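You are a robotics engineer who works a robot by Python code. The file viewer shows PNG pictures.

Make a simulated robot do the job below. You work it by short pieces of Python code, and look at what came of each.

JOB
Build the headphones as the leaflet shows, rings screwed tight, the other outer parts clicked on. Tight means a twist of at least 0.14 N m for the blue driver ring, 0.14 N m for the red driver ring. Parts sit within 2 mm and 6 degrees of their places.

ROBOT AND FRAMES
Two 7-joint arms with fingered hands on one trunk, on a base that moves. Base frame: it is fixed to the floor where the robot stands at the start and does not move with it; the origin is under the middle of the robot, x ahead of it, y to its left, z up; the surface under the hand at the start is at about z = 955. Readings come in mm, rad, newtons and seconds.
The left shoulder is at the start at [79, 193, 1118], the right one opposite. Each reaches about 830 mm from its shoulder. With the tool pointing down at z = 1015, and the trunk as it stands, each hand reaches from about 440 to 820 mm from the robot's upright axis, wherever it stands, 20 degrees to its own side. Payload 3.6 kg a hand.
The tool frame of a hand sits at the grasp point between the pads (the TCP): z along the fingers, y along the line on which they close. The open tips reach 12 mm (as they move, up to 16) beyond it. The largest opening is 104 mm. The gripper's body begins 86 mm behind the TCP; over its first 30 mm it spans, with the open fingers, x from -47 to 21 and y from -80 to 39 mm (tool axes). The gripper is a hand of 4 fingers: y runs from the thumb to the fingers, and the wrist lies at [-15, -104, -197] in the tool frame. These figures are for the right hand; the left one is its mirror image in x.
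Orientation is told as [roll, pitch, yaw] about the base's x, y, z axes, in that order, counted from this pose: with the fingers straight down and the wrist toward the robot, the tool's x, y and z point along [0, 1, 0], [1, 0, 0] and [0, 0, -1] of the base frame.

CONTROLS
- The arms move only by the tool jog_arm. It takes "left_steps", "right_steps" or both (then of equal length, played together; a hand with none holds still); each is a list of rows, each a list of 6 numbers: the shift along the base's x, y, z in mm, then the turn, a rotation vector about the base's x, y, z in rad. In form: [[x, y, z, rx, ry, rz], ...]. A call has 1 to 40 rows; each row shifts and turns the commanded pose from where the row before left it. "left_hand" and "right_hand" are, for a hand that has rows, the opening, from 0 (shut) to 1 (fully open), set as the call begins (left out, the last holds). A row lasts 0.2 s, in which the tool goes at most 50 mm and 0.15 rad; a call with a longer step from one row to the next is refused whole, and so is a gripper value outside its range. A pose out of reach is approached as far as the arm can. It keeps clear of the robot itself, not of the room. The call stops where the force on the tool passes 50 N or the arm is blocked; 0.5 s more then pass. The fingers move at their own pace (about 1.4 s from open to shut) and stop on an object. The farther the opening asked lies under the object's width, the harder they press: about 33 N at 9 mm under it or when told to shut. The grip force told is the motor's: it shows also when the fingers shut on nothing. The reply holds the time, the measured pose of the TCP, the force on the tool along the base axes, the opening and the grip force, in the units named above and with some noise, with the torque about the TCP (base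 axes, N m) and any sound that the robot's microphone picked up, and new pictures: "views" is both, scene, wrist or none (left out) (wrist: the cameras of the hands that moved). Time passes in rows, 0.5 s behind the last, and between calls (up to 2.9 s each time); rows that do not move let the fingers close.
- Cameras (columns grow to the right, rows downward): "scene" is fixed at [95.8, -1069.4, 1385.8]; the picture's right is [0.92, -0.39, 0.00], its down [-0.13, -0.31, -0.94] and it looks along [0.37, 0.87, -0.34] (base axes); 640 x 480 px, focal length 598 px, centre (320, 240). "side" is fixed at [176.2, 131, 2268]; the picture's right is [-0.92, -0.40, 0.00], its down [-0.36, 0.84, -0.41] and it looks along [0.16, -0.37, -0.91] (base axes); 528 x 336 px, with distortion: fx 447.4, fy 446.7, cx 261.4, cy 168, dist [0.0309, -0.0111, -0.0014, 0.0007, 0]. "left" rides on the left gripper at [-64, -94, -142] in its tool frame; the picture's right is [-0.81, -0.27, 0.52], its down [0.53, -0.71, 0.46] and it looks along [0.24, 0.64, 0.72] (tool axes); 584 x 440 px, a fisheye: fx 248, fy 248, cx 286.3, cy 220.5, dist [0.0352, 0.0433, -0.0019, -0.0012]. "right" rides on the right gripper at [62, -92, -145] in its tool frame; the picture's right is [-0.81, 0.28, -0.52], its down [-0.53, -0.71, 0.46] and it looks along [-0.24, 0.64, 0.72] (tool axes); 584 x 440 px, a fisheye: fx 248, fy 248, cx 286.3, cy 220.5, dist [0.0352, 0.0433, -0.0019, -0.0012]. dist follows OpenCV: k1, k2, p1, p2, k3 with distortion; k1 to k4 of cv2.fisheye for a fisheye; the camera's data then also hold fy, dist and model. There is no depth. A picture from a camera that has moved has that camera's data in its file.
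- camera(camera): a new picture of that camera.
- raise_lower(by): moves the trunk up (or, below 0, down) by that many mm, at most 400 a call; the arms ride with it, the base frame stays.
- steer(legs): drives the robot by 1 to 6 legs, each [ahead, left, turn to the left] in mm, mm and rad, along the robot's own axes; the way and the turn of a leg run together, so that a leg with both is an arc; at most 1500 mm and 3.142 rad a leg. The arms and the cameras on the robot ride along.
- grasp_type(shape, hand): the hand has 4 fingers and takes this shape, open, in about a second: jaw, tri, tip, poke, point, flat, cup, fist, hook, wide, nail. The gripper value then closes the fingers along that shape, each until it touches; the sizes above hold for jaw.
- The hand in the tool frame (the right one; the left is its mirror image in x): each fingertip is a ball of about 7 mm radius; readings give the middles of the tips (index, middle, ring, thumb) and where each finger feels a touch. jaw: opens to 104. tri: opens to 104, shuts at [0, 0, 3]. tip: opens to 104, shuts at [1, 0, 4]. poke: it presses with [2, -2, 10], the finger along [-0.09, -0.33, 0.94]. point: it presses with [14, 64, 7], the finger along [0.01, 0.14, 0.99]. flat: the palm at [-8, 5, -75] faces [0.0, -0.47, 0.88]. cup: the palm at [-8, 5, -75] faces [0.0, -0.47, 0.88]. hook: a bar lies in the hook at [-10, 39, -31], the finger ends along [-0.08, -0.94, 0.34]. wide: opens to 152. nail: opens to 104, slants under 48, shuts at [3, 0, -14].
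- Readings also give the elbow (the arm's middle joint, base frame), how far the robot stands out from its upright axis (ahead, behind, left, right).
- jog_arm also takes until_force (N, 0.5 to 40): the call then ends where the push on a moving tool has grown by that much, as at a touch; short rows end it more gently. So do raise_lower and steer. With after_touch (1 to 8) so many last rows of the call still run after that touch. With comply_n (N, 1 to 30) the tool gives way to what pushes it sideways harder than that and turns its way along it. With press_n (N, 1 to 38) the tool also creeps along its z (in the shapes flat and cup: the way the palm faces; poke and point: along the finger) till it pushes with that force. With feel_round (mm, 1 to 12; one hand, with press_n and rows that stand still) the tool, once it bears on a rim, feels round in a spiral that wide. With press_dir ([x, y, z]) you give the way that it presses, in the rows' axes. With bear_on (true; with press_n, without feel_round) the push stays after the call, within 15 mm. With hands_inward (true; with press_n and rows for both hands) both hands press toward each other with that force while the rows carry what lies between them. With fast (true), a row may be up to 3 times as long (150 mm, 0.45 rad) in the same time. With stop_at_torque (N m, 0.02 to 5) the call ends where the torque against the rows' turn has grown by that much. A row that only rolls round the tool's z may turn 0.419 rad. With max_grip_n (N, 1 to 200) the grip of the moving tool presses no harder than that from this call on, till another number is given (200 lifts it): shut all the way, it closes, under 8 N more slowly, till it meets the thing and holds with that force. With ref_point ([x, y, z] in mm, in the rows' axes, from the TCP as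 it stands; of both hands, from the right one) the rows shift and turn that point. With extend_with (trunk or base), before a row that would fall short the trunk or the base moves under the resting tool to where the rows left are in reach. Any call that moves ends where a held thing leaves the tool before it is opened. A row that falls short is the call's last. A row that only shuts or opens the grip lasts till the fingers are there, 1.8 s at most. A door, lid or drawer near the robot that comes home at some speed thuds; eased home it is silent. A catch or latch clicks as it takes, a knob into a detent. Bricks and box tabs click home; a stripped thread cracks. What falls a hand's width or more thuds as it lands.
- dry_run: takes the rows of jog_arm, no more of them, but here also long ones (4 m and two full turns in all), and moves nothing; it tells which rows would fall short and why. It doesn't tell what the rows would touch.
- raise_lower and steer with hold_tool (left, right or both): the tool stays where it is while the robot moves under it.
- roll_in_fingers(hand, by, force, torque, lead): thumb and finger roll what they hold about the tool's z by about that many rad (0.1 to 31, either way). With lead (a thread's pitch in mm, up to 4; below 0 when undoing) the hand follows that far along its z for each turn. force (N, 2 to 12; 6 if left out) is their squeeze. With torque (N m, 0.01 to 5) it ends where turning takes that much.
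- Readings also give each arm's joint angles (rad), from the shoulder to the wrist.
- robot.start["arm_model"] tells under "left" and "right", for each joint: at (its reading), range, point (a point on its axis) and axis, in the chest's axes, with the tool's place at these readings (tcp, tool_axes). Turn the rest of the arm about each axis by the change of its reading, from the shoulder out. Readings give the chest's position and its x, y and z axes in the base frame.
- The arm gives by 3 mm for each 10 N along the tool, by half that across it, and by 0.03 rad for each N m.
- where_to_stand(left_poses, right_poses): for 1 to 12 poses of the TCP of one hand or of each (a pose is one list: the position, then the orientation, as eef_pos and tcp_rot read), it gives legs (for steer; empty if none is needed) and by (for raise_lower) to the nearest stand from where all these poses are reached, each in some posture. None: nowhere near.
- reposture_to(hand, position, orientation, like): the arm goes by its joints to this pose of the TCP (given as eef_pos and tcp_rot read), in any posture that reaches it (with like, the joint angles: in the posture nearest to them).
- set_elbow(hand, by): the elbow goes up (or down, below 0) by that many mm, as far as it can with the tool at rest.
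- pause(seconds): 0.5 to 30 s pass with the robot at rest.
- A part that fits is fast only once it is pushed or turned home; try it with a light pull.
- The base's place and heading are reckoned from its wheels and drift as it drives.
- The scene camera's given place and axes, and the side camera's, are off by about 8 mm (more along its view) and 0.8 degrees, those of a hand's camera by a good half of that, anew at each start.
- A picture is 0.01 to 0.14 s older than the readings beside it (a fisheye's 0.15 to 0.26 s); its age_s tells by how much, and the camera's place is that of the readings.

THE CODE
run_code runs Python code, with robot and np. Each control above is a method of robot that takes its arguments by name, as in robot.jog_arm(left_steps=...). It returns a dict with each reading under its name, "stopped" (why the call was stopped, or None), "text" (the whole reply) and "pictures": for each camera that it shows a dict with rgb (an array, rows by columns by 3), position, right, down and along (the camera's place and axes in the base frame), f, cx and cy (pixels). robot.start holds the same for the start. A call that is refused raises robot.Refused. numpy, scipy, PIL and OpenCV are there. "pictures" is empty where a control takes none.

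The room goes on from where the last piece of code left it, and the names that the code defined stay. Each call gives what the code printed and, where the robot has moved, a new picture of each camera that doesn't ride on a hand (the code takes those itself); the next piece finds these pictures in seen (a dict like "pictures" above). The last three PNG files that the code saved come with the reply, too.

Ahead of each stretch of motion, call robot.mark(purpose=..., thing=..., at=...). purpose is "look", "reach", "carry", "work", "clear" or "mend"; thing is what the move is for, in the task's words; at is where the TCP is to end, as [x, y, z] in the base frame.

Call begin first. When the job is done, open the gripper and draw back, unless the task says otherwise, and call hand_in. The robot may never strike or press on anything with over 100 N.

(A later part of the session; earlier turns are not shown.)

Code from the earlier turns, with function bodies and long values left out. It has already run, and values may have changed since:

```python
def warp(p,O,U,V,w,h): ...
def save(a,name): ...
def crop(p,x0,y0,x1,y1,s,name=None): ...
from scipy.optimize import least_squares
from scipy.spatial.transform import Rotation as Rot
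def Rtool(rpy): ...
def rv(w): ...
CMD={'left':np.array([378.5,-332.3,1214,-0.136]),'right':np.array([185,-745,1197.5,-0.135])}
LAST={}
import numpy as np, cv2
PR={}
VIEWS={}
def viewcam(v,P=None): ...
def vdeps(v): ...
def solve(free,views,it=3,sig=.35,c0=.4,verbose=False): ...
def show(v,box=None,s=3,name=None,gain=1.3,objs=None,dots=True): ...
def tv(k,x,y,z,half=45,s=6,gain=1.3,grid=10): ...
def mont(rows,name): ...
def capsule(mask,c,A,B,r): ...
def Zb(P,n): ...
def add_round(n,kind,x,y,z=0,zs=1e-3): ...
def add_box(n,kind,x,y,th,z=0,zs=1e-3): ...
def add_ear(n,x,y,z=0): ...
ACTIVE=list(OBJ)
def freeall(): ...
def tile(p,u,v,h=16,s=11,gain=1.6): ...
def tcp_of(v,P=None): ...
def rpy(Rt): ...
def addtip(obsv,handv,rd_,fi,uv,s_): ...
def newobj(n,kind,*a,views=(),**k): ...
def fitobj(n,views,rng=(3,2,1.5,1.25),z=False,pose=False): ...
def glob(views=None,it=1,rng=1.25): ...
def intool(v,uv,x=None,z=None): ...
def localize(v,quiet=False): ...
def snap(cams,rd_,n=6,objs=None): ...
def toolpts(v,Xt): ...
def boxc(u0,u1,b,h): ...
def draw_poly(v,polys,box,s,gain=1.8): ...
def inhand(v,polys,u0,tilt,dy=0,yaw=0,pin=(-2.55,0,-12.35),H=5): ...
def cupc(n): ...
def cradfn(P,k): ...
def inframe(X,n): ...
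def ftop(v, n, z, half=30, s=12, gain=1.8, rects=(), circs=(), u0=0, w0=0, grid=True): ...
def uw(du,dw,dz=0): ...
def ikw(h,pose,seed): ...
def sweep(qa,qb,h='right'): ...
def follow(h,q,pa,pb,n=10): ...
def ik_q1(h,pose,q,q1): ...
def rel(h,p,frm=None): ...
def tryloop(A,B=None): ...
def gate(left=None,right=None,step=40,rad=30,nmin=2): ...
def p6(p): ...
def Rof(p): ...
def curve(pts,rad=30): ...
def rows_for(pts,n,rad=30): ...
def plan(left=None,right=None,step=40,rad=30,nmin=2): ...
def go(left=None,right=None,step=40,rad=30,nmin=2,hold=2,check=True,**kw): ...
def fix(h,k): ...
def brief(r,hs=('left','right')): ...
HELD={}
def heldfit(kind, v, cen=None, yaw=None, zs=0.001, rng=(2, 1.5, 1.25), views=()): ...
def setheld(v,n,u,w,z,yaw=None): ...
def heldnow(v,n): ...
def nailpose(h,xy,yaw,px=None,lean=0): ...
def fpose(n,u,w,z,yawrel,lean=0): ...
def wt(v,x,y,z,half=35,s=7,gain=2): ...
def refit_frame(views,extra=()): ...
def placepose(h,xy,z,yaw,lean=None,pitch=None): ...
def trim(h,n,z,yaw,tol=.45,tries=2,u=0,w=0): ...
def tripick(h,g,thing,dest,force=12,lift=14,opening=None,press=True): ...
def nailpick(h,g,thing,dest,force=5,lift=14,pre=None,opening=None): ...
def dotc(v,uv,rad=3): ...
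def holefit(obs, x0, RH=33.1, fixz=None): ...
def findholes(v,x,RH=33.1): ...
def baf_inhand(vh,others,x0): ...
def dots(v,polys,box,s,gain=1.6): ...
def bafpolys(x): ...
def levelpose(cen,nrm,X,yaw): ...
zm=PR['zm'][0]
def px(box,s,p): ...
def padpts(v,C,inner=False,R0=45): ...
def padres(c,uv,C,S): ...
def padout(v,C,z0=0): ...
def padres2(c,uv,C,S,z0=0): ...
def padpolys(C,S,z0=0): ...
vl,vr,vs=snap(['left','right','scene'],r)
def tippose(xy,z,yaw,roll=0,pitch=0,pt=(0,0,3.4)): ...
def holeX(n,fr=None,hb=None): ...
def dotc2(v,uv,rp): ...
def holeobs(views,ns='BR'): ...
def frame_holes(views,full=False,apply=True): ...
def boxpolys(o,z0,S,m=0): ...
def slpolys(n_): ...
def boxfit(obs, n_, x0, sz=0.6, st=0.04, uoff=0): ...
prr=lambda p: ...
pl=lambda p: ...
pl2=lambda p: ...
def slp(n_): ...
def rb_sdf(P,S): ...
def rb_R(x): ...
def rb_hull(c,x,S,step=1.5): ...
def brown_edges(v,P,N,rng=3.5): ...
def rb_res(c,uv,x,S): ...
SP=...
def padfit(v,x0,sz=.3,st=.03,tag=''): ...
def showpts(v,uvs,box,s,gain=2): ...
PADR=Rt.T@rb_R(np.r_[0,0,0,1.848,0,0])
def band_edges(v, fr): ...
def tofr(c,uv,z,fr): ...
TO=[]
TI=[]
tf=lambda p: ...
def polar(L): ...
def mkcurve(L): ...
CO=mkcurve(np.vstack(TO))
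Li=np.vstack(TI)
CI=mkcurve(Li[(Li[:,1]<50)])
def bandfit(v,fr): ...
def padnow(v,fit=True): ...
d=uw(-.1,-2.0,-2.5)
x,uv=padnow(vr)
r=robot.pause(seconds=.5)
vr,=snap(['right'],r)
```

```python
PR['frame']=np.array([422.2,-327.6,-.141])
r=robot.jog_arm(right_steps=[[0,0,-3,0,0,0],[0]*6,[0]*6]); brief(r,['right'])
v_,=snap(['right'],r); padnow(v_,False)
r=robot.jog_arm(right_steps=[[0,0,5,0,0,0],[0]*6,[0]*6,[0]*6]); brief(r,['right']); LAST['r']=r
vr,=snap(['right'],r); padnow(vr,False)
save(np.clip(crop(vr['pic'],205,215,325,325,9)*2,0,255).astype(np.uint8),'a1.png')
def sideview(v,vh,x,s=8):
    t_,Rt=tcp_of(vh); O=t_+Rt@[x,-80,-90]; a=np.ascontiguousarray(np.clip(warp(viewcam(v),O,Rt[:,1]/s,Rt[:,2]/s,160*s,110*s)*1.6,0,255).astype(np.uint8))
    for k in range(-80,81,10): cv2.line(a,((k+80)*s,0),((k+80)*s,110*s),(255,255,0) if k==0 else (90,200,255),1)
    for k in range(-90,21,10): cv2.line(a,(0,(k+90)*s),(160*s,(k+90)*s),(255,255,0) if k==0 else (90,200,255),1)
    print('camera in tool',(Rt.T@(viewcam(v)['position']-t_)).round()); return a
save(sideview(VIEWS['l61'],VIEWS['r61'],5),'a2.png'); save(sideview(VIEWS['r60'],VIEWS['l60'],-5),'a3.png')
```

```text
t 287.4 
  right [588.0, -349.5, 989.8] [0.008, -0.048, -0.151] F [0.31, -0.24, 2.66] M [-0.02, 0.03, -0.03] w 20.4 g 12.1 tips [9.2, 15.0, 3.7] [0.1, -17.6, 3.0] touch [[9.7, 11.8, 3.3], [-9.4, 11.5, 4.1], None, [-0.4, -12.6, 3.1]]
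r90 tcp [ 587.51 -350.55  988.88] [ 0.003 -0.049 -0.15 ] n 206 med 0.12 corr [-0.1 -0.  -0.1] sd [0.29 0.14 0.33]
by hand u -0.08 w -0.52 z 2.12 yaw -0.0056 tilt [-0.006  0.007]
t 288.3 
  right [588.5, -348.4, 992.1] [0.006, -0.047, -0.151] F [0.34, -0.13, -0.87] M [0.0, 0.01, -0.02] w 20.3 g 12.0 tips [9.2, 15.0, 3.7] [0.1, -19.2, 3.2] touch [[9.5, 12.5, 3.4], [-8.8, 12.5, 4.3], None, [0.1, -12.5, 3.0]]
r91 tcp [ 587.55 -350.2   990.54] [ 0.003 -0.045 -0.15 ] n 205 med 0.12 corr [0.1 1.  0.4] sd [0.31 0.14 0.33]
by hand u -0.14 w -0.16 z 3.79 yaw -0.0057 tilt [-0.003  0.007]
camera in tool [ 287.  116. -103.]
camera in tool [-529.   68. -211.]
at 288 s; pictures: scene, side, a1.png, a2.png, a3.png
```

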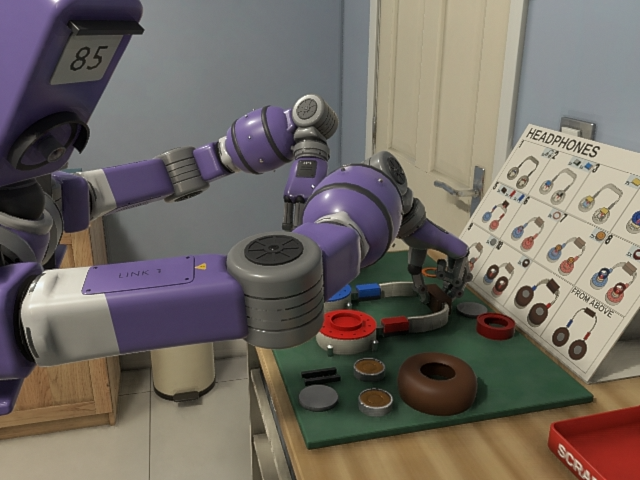

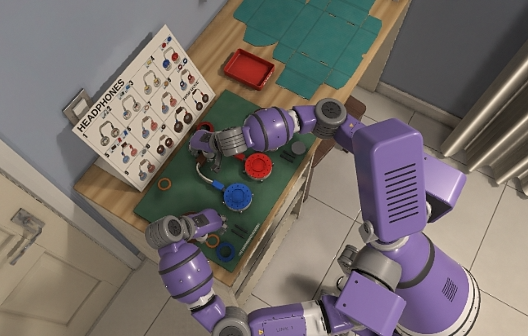

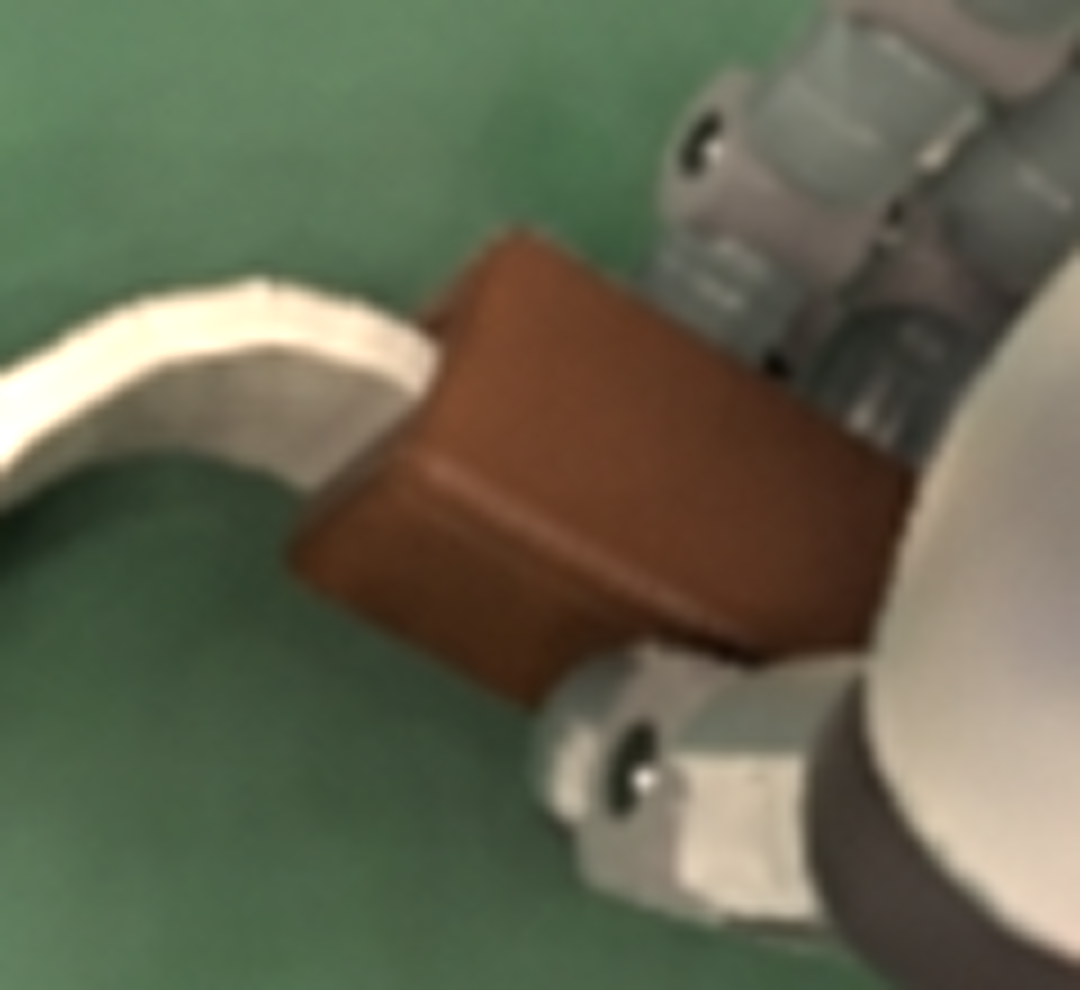

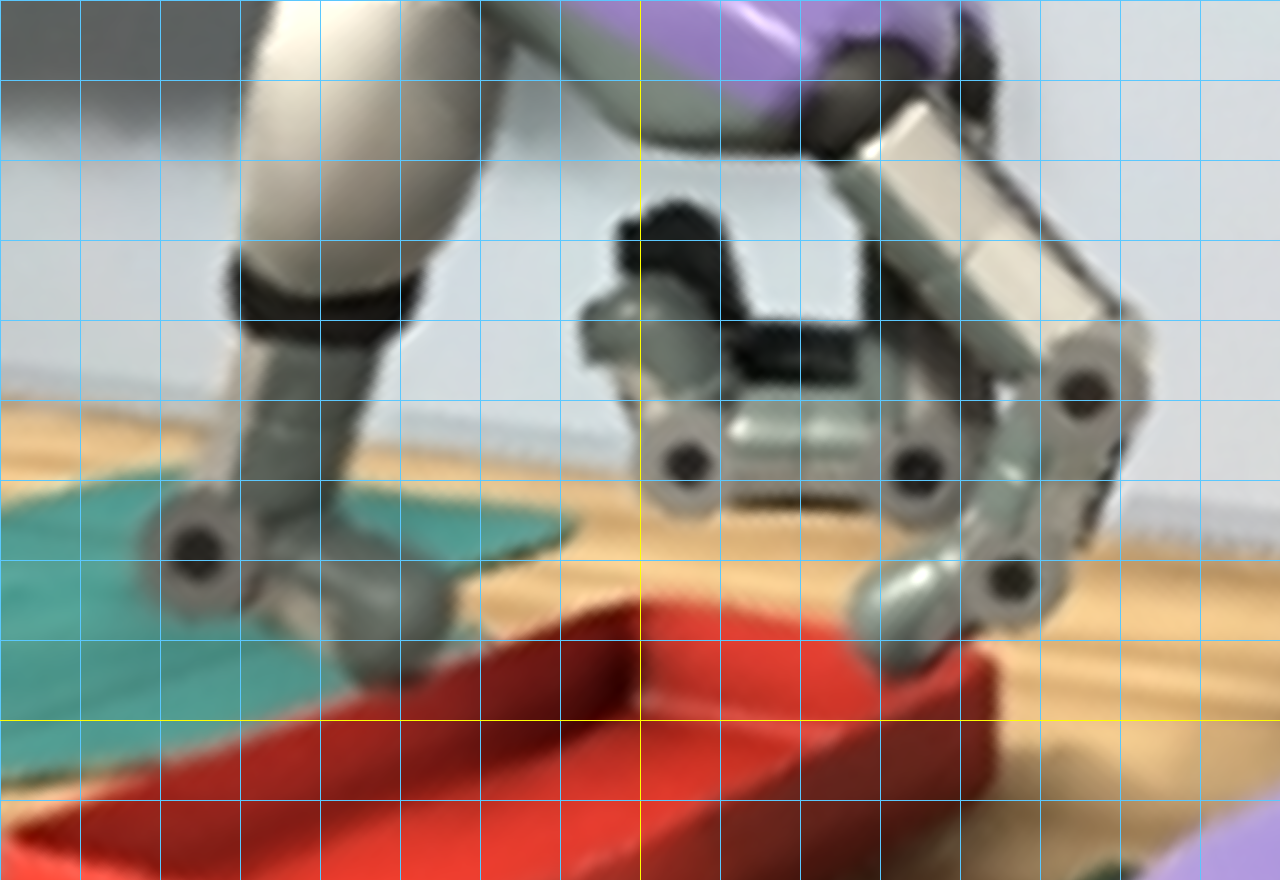

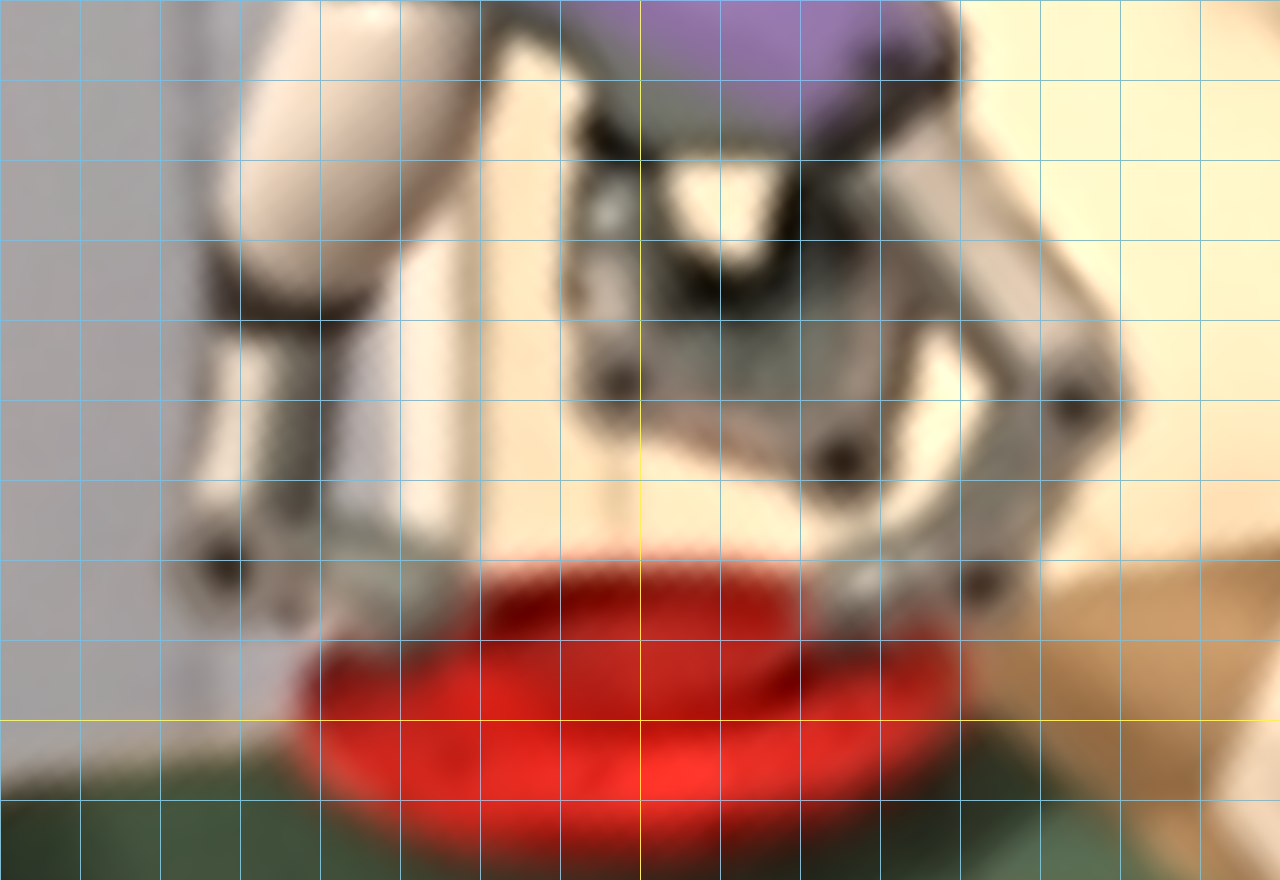

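```python
if 'band' in ACTIVE: ACTIVE.remove('band')
fitobj('gasF',[VIEWS[k] for k in ('r87','r88','l59','l60')]); fitobj('gasN',[VIEWS[k] for k in ('r52','r54','r85','r86')])
CMD['right']=np.r_[tcp_of(vr)[0]+[0,0,-1.6],-.15,0,-.05]
gF=nailpose('right',PR['o_gasF'][:2],.55,px=1.3); hr=gF+[-3,-2,46,0,0,0]
wr=[CMD['right']+[0,1,26,0,0,0],p6([615,-295,zm+62,.15,0,-.02]),hr]
print(gate(right=wr+[gF],step=30))
robot.mark(purpose="clear",thing="head pad",at=[float(x) for x in wr[0][:3]])
r=robot.jog_arm(right_steps=[[0,0,-1.6,0,0,0],[0]*6],right_hand=.36); brief(r,['right'])
robot.mark(purpose="reach",thing="gaskets",at=[float(x) for x in gF[:3]])
r=go(right=wr,step=30,hold=0)
r=robot.grasp_type(shape='nail',hand='right'); r=robot.grasp_type(shape='nail',hand='left'); brief(r); LAST['r']=r
vr,vs=snap(['right','scene'],r)
crop(vr['pic'],0,0,584,440,2,'a_right.png'); crop(vs['pic'],230,150,530,400,3,'a1.png')
```

```text
gasF [ 663.217 -221.168] z [-0.] sd [0.042 0.043] n 512 med 0.2
gasN [ 444.631 -117.278] z [0.] sd [0.061 0.064] n 500 med 0.12
DRY: right hand would fall short: row 9, 10, 11, 12, 13 (row 9: the arm is stretched; short by 6.0 mm and 0.035 rad; no clear posture reaches the last pose from here; it does with the base 100.0 mm ahead and 0.0 to the left; with extend_with the robot looks for a place from which the rows are in reach)
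False
t 289.2 
  right [586.0, -347.2, 990.9] [0.006, -0.047, -0.151] F [0.6, -0.2, -1.1] M [0.0, 0.01, 0.01] w 26.6 g 0.1 tips [9.7, 20.4, 3.4] [-0.6, -21.9, 2.6] touch None
DRY: right hand would fall short: row 9, 10, 11, 12, 13 (row 9: the arm is stretched; short by 10.0 mm and 0.052 rad; no clear posture reaches the last pose from here; it does with the base 100.0 mm ahead and 0.0 to the left; with extend_with the robot looks for a place from which the rows are in reach)
Traceback (most recent call last):
  File "code137", line 10, in <module>
    r=go(right=wr,step=30,hold=0)
  File "code55", line 23, in go
    if check and not gate(left,right,step,rad,nmin): raise RuntimeError('dry run falls short')
                                                     ^^^^^^^^^^^^^^^^^^^^^^^^^^^^^^^^^^^^^^^^^
RuntimeError: dry run falls short
at 289 s; pictures: scene, side
```

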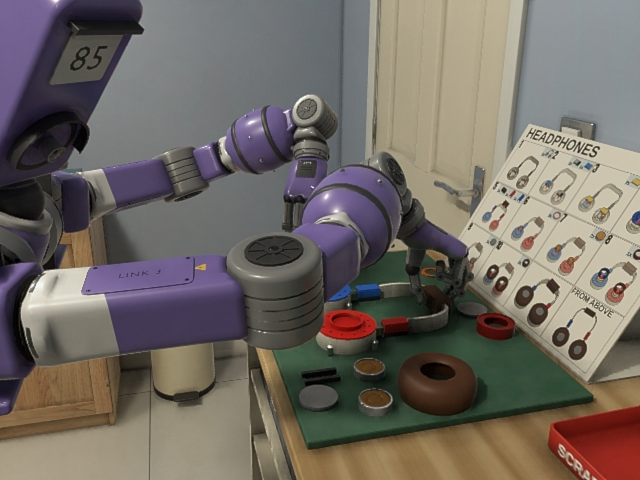

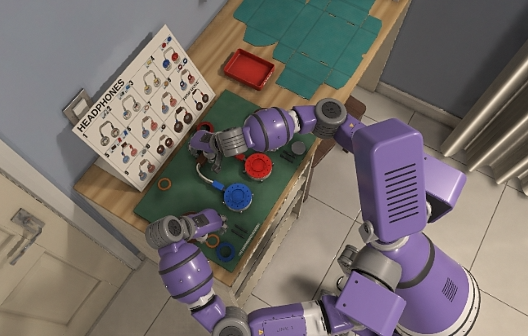

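```python
CMD['right']=np.r_[tcp_of(vr)[0]+[0,0,-1.6],-.15,0,-.05]
park=p6([415,-590,zm+72,.75,0,-.05])
wr=[CMD['right']+[0,0,27,0,0,0],p6([545,-410,zm+72,.1,0,-.05]),park]
q=np.array(r['right_joint angles']); qq=q; pa=CMD['right'][:4]
for w in wr+[p6([406,-477,zm+12,.6])]:
    qq=follow('right',qq,pa,w[:4]); pa=w[:4]; print(qq.round(2))
gN=nailpose('left',PR['o_gasN'][:2],-2.15,px=-1.2,lean=.08); print(gN,CMD['left'],(Rof(gN)@[36,0,0]).round(1))
wl=[gN+[-3,1,36,0,0,0],gN+[0,0,5,0,0,0]]
print(gate(left=wl,right=wr,step=32))
```

```text
[ 2.23  0.19 -1.4   1.12  1.06 -1.41  0.94]
[ 2.23  0.47 -1.32  1.41  1.2  -1.38  0.69]
[ 2.08  1.09 -1.1   1.62  1.79 -1.39 -0.33]
[ 2.01  1.01 -1.21  1.97  1.47 -1.2   0.23]
[ 446.093 -118.234  960.537   -2.15     0.08     0.   ] [ 440.    -122.    1029.319   -2.1      0.       0.   ] [ 30.  -19.6   2.9]
True
at 289 s; pictures: scene, side
```

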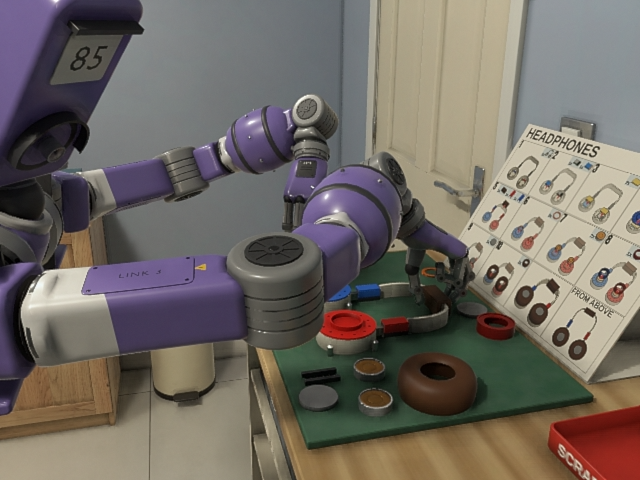

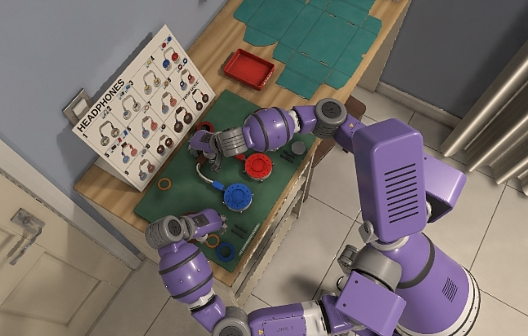

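```python
robot.mark(purpose="reach",thing="gasket",at=[float(x) for x in gN[:3]])
r=robot.grasp_type(shape='nail',hand='left')
r=go(left=wl,right=wr,step=32,left_hand=.48,max_grip_n=10,until_force=5) if False else go(left=wl,right=wr,step=32,left_hand=.48,max_grip_n=10)
vr,vl,vs=snap(['right','left','scene'],r)
def tipsw(r,h,pose=None):
    R_=Rtool(r[h+'_tcp_rot']); p=np.array(r[h+'_eef_pos']) if pose is None else pose; return p+np.array(r[h+'_fingertips'])@R_.T
print(tipsw(r,'left'))
crop(vr['pic'],0,0,584,440,2,'a_right.png'); crop(vs['pic'],245,215,375,300,8,'a1.png')
```

```text
t 294.4 
  left [447.0, -117.9, 967.6] [0.077, 0.004, -2.152] F [-0.37, 0.02, -0.16] M [0.0, -0.03, 0.04] w 50.0 g 0.0 tips [-0.8, 32.3, -11.9] [-1.0, -31.6, -12.4] touch None
  right [416.3, -589.5, 1039.8] [0.002, -0.042, 0.747] F [-0.12, -0.26, 0.38] M [0.01, 0.04, 0.0] w 36.9 g 0.2 tips [9.3, 25.3, 3.8] [-0.6, -26.4, 3.7] touch None
r92 tcp [ 415.53 -590.96 1039.44] [ 0.001 -0.043  0.75 ] n 911 med 0.27 corr [ 1.6 -0.2 -0.3] sd [0.07 0.09 0.16]
l92 tcp [ 446.98 -118.15  967.05] [ 0.077  0.004 -2.152] n 39 med 0.21 corr [ 0.8 -0.2  0.2] sd [0.31 0.5  0.41]
[[ 427.809 -143.995  979.274]
 [ 453.307 -117.485 1015.345]
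 [ 468.422 -122.913 1024.889]
 [ 462.692  -90.459  980.013]]
at 294 s; pictures: scene, side, a_right.png, a1.png
```

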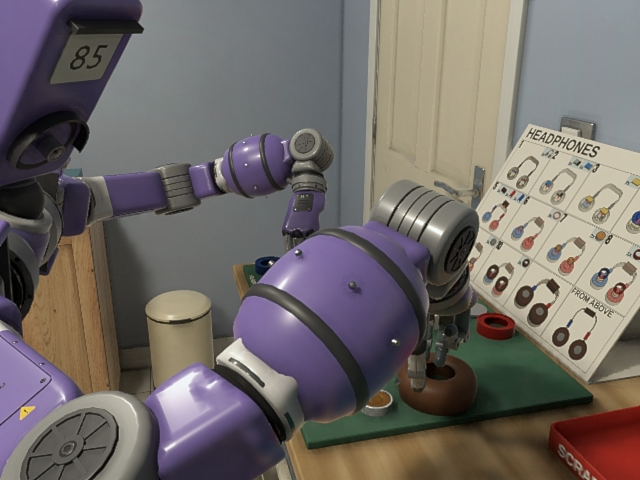

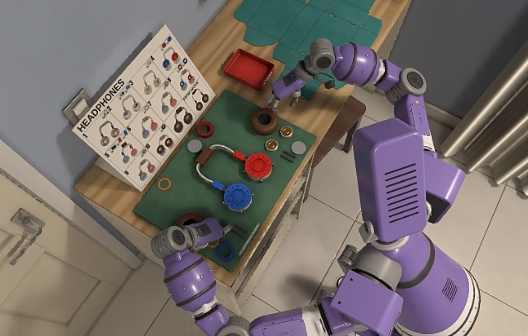

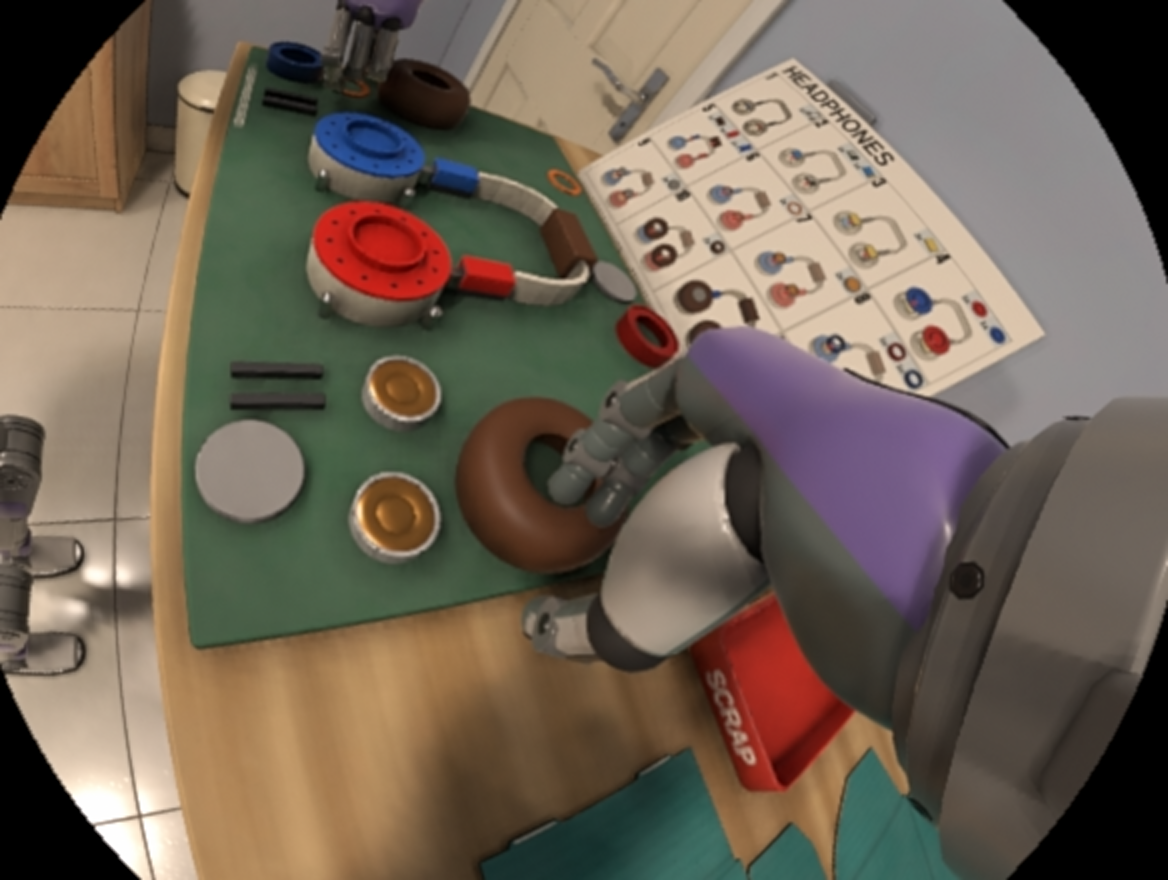

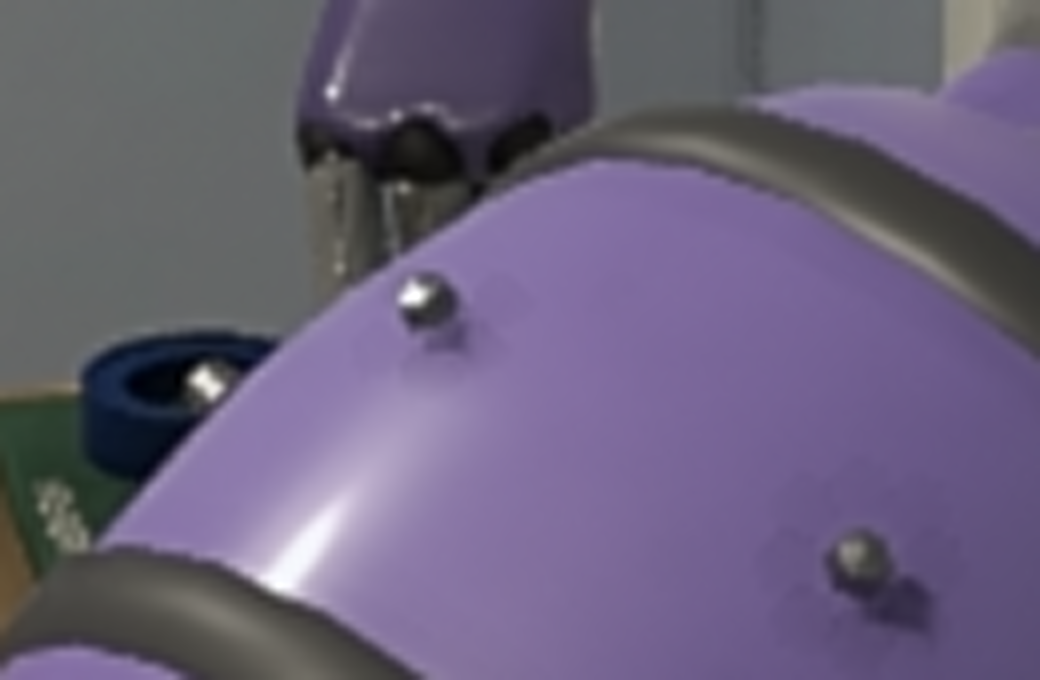

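```python
frame_holes([vr]); fix('right',vr); CMD['left']=CMD['left']+[.5,0,1.2,0,0,0]
ACTIVE.remove('gasN')
r,ok=nailpick('left',gN,'gasket',np.r_[cupc('R'),zm+26],force=5,lift=14); LAST['r']=r
vl,vr2=snap(['left','right'],r)
crop(vl['pic'],0,0,584,440,2,'a_left.png'); save(np.clip(crop(vr2['pic'],130,0,240,70,9)*1.8,0,255).astype(np.uint8),'a1.png')
```

```text
frame [ 421.311 -326.295   -0.118]  {'r92B': 1, 'r92R': 7} med px 0.35
t 295.2 
  left [447.1, -118.1, 963.4] [0.077, 0.004, -2.152] F [0.0, -0.8, -0.7] M [0.01, -0.01, 0.02] w 50.0 g 0.0 tips [-0.8, 32.3, -11.9] [-1.0, -31.6, -12.4] touch None
t 296.4 
  left [446.9, -119.3, 962.2] [0.078, 0.002, -2.152] F [0.12, -0.03, 2.59] M [-0.05, 0.09, 0.03] w 49.9 g 0.1 tips [-0.3, 31.0, -12.7] [-0.8, -33.0, -13.6] touch [[-3.6, 29.4, -5.5], None, None, [2.7, -27.9, -3.8]]
t 297.4 
  left [446.7, -118.1, 961.1] [0.078, 0.002, -2.15] F [-0.13, -0.44, 0.64] M [-0.04, 0.01, -0.03] w 33.9 g 5.4 tips [-1.6, 22.1, -14.1] [-0.2, -27.0, -14.7] touch [[-1.8, 17.1, -7.4], None, None, [2.7, -20.5, -6.7]]
t 298.4 
  left [447.5, -119.5, 973.2] [0.078, 0.0, -2.152] F [0.06, -0.19, 0.08] M [-0.03, 0.01, 0.05] w 31.8 g 4.9 tips [-2.2, 23.5, -12.8] [-0.4, -27.2, -13.5] touch [[-1.1, 19.0, -6.9], None, None, [1.8, -20.9, -6.9]]
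l93 tcp [ 446.76 -120.04  973.9 ] [ 0.077  0.001 -2.152] n 14 med 0.46 corr [ 0.3 -0.9  0.6] sd [0.61 0.61 0.48]
r93 tcp [ 415.5  -591.01 1040.06] [ 0.001 -0.042  0.748] n 895 med 0.26 corr [ 1.5 -0.5  0.3] sd [0.07 0.09 0.16]
at 298 s; pictures: scene, side, a_left.png, a1.png
```

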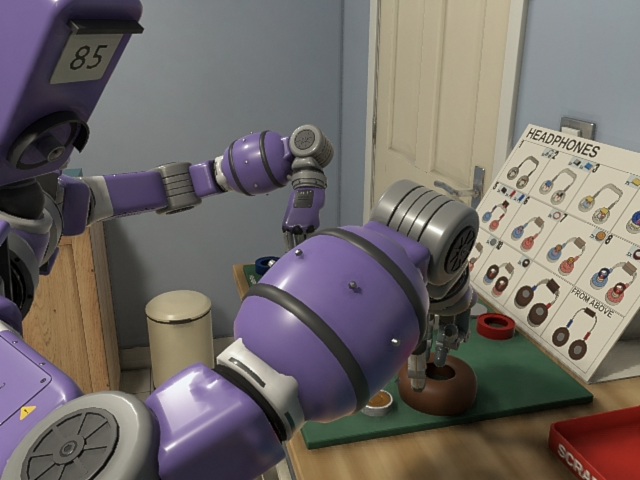

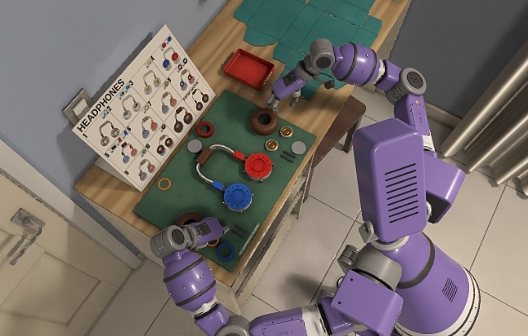

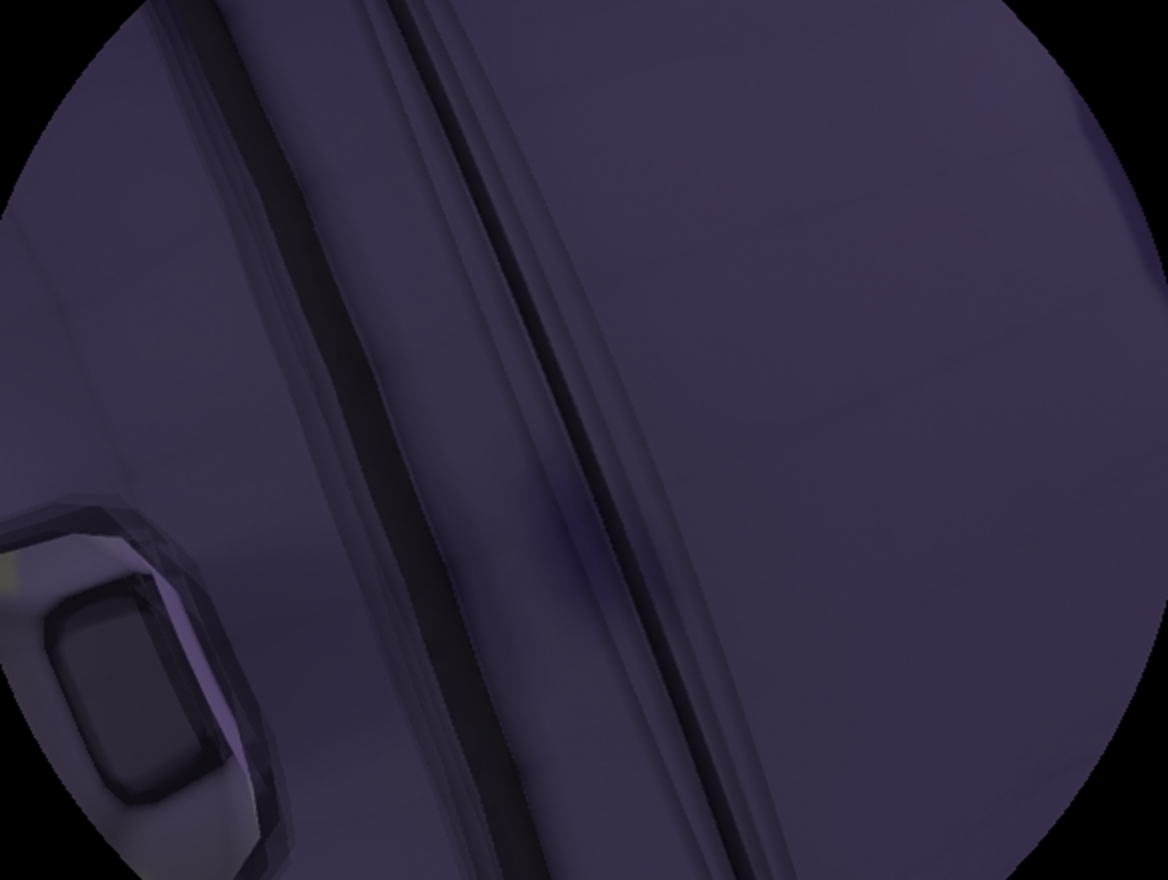

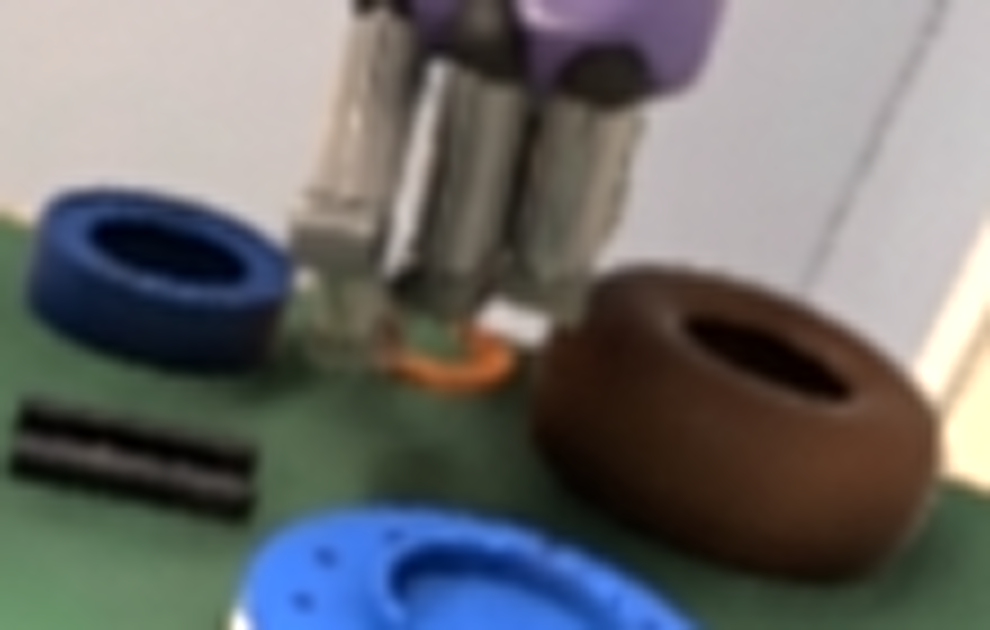

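```python
PR['frame']=np.array([422.2,-327.6,-.141])
HELD['left']=dict(cen=np.array([-1.2,-1.5,-6.2]),yaw=None)
CMD['left']=CMD['left']+[.5,-.8,0,0,0,0]
g=placepose('left',cupc('R'),37,-1.1); print(g)
wl=[CMD['left']+[-2,-5,22,.02,0,0],CMD['left']+[-8,-70,40,.3,0,0],g+[5,45,16,-.17,0,0],g+[0,4,6,-.01,0,0],g]
robot.mark(purpose="carry",thing="gasket",at=[float(x) for x in g[:3]])
r=go(left=wl,step=28)
vl,vr=snap(['left','right'],r); frame_holes([vl])
crop(vl['pic'],0,0,584,440,2,'a_left.png'); save(np.clip(crop(vr['pic'],140,70,240,170,9)*1.6,0,255).astype(np.uint8),'a1.png')
```

```text
[ 415.943 -387.664  998.234   -1.1      0.08     0.   ]
t 300.3 stopped in row 8 (left hand): the held thing left the tool; the commanded pose is now the measured one
  left [441.0, -168.0, 1009.4] [0.081, -0.002, -1.94] F [-0.6, -0.6, -0.2] M [0.02, -0.01, 0.0] w 17.3 g 0.1 tips [-2.8, 12.4, -13.8] [-1.8, -18.2, -15.5] touch None
l94 tcp [ 439.48 -167.22 1009.51] [ 0.076  0.003 -1.94 ] n 396 med 0.17 corr [ 0.3 -1.8 -0.5] sd [0.12 0.09 0.28]
r94 tcp [ 415.51 -591.13 1039.96] [ 0.    -0.042  0.748] n 873 med 0.24 corr [ 1.5 -0.6  0.2] sd [0.07 0.09 0.15]
frame [ 422.023 -327.667   -0.134]  {'l94B': 3} med px 0.11
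at 301 s; pictures: scene, side, a_left.png, a1.png
```

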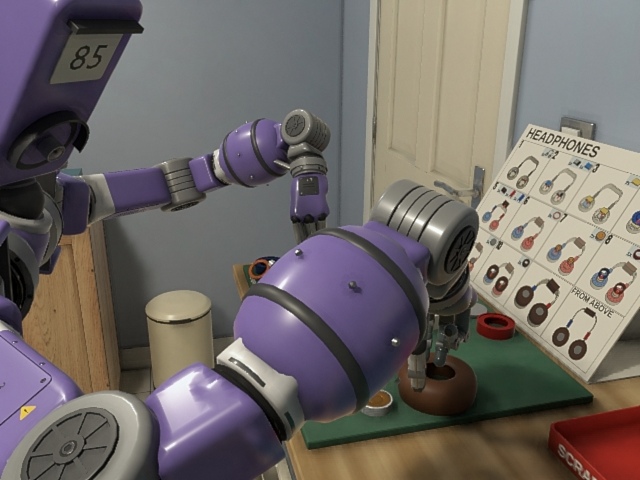

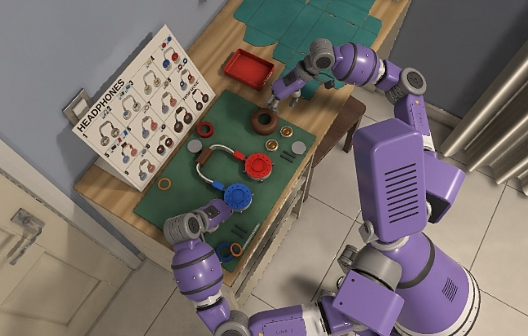

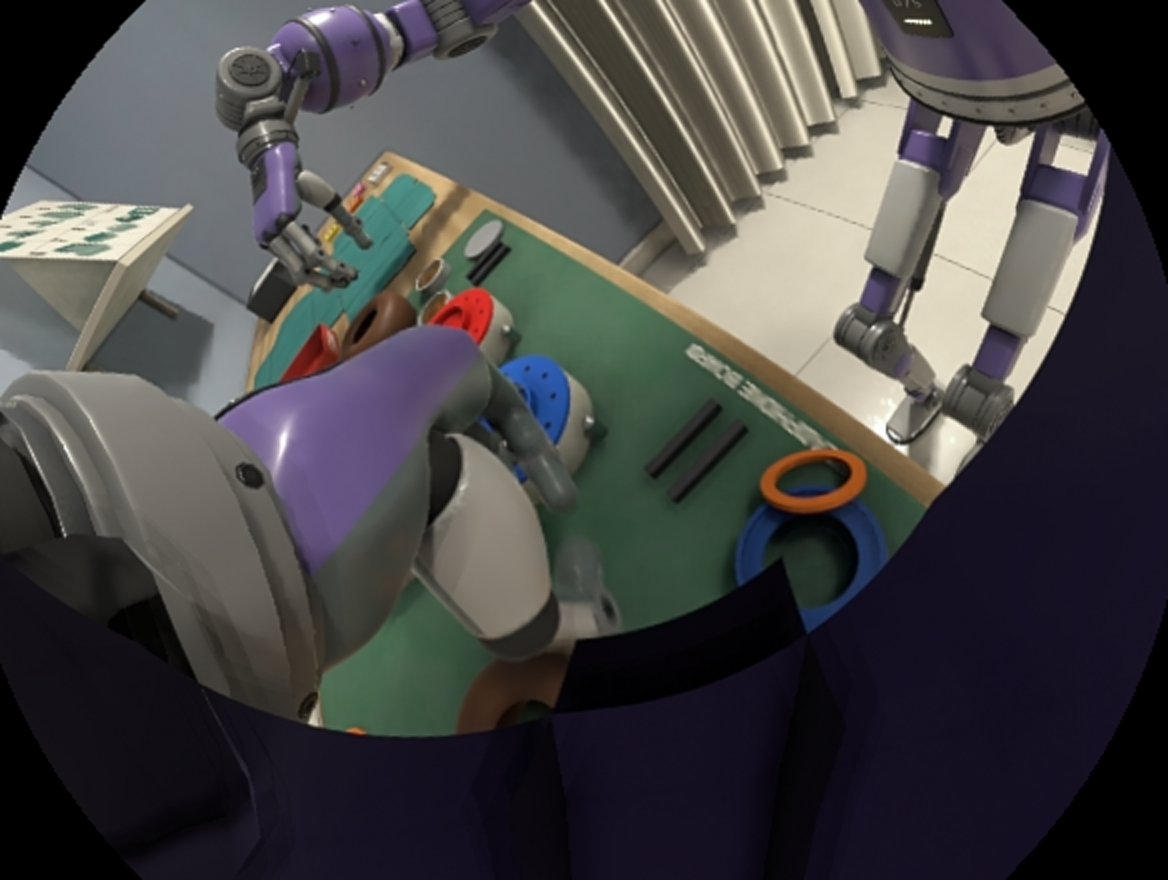

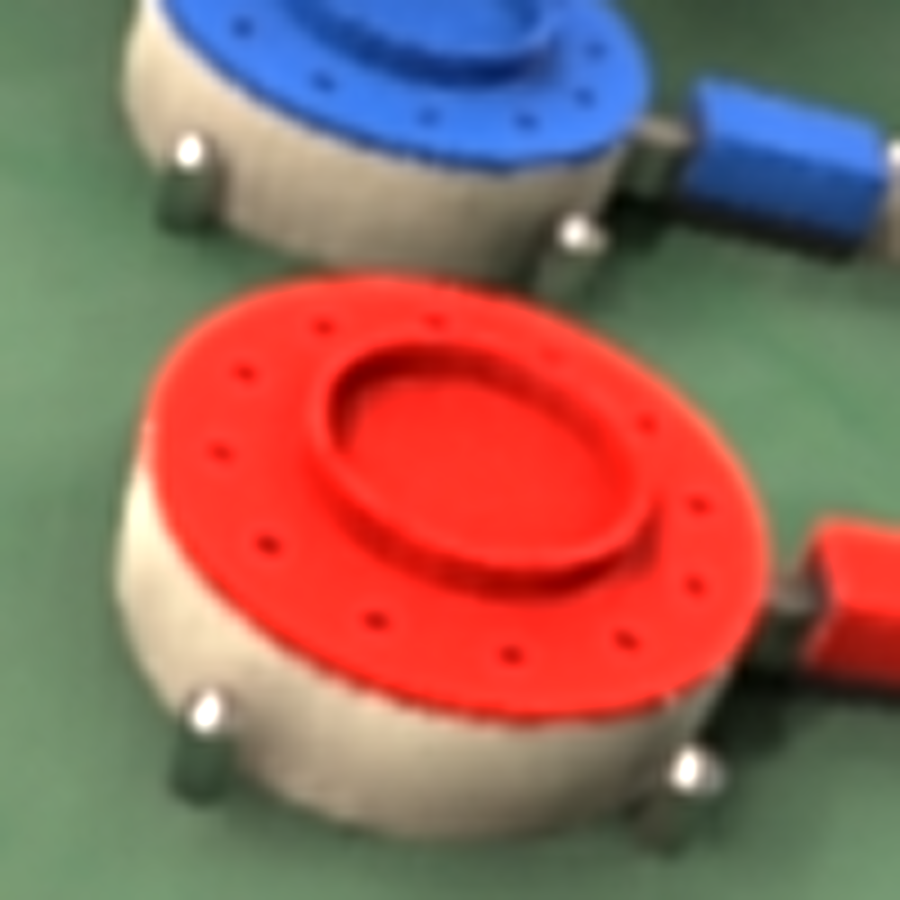

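```python
r=robot.pause(seconds=.5); brief(r,['left']); LAST['r']=r
vl,vr,vs,vd=snap(['left','right','scene','side'],r)
save(np.clip(crop(vl['pic'],345,190,465,320,8)*1.8,0,255).astype(np.uint8),'a1.png'); save(np.clip(crop(vr['pic'],115,10,195,65,13)*1.8,0,255).astype(np.uint8),'a2.png')
save(np.hstack([np.clip(crop(vd['pic'],205,225,260,275,12)*1.5,0,255).astype(np.uint8),np.clip(crop(vs['pic'],240,240,295,290,12)*1.5,0,255).astype(np.uint8)]),'a3.png')
print(PR['o_ringB'],PR['o_railL'],PR['S_rail'])
```

```text
t 301.2 
  left [441.0, -168.4, 1009.2] [0.081, -0.002, -1.94] F [0.16, 0.21, 0.12] M [-0.02, -0.01, -0.01] w 0.0 g 0.9 tips [-3.8, 4.3, -14.1] [-2.3, -8.0, -15.4] touch None
l95 tcp [ 439.68 -167.4  1010.78] [ 0.076  0.006 -1.941] n 395 med 0.2 corr [ 0.4 -1.8  0.7] sd [0.13 0.09 0.29]
r95 tcp [ 415.56 -590.97 1040.07] [ 0.    -0.041  0.748] n 876 med 0.25 corr [ 1.6 -0.4  0.3] sd [0.07 0.09 0.15]
[ 393.184 -101.203] [ 382.927 -176.816   -0.13 ] [22.997  1.897  3.729  9.209]
at 301 s; pictures: scene, side, a1.png, a2.png, a3.png
```

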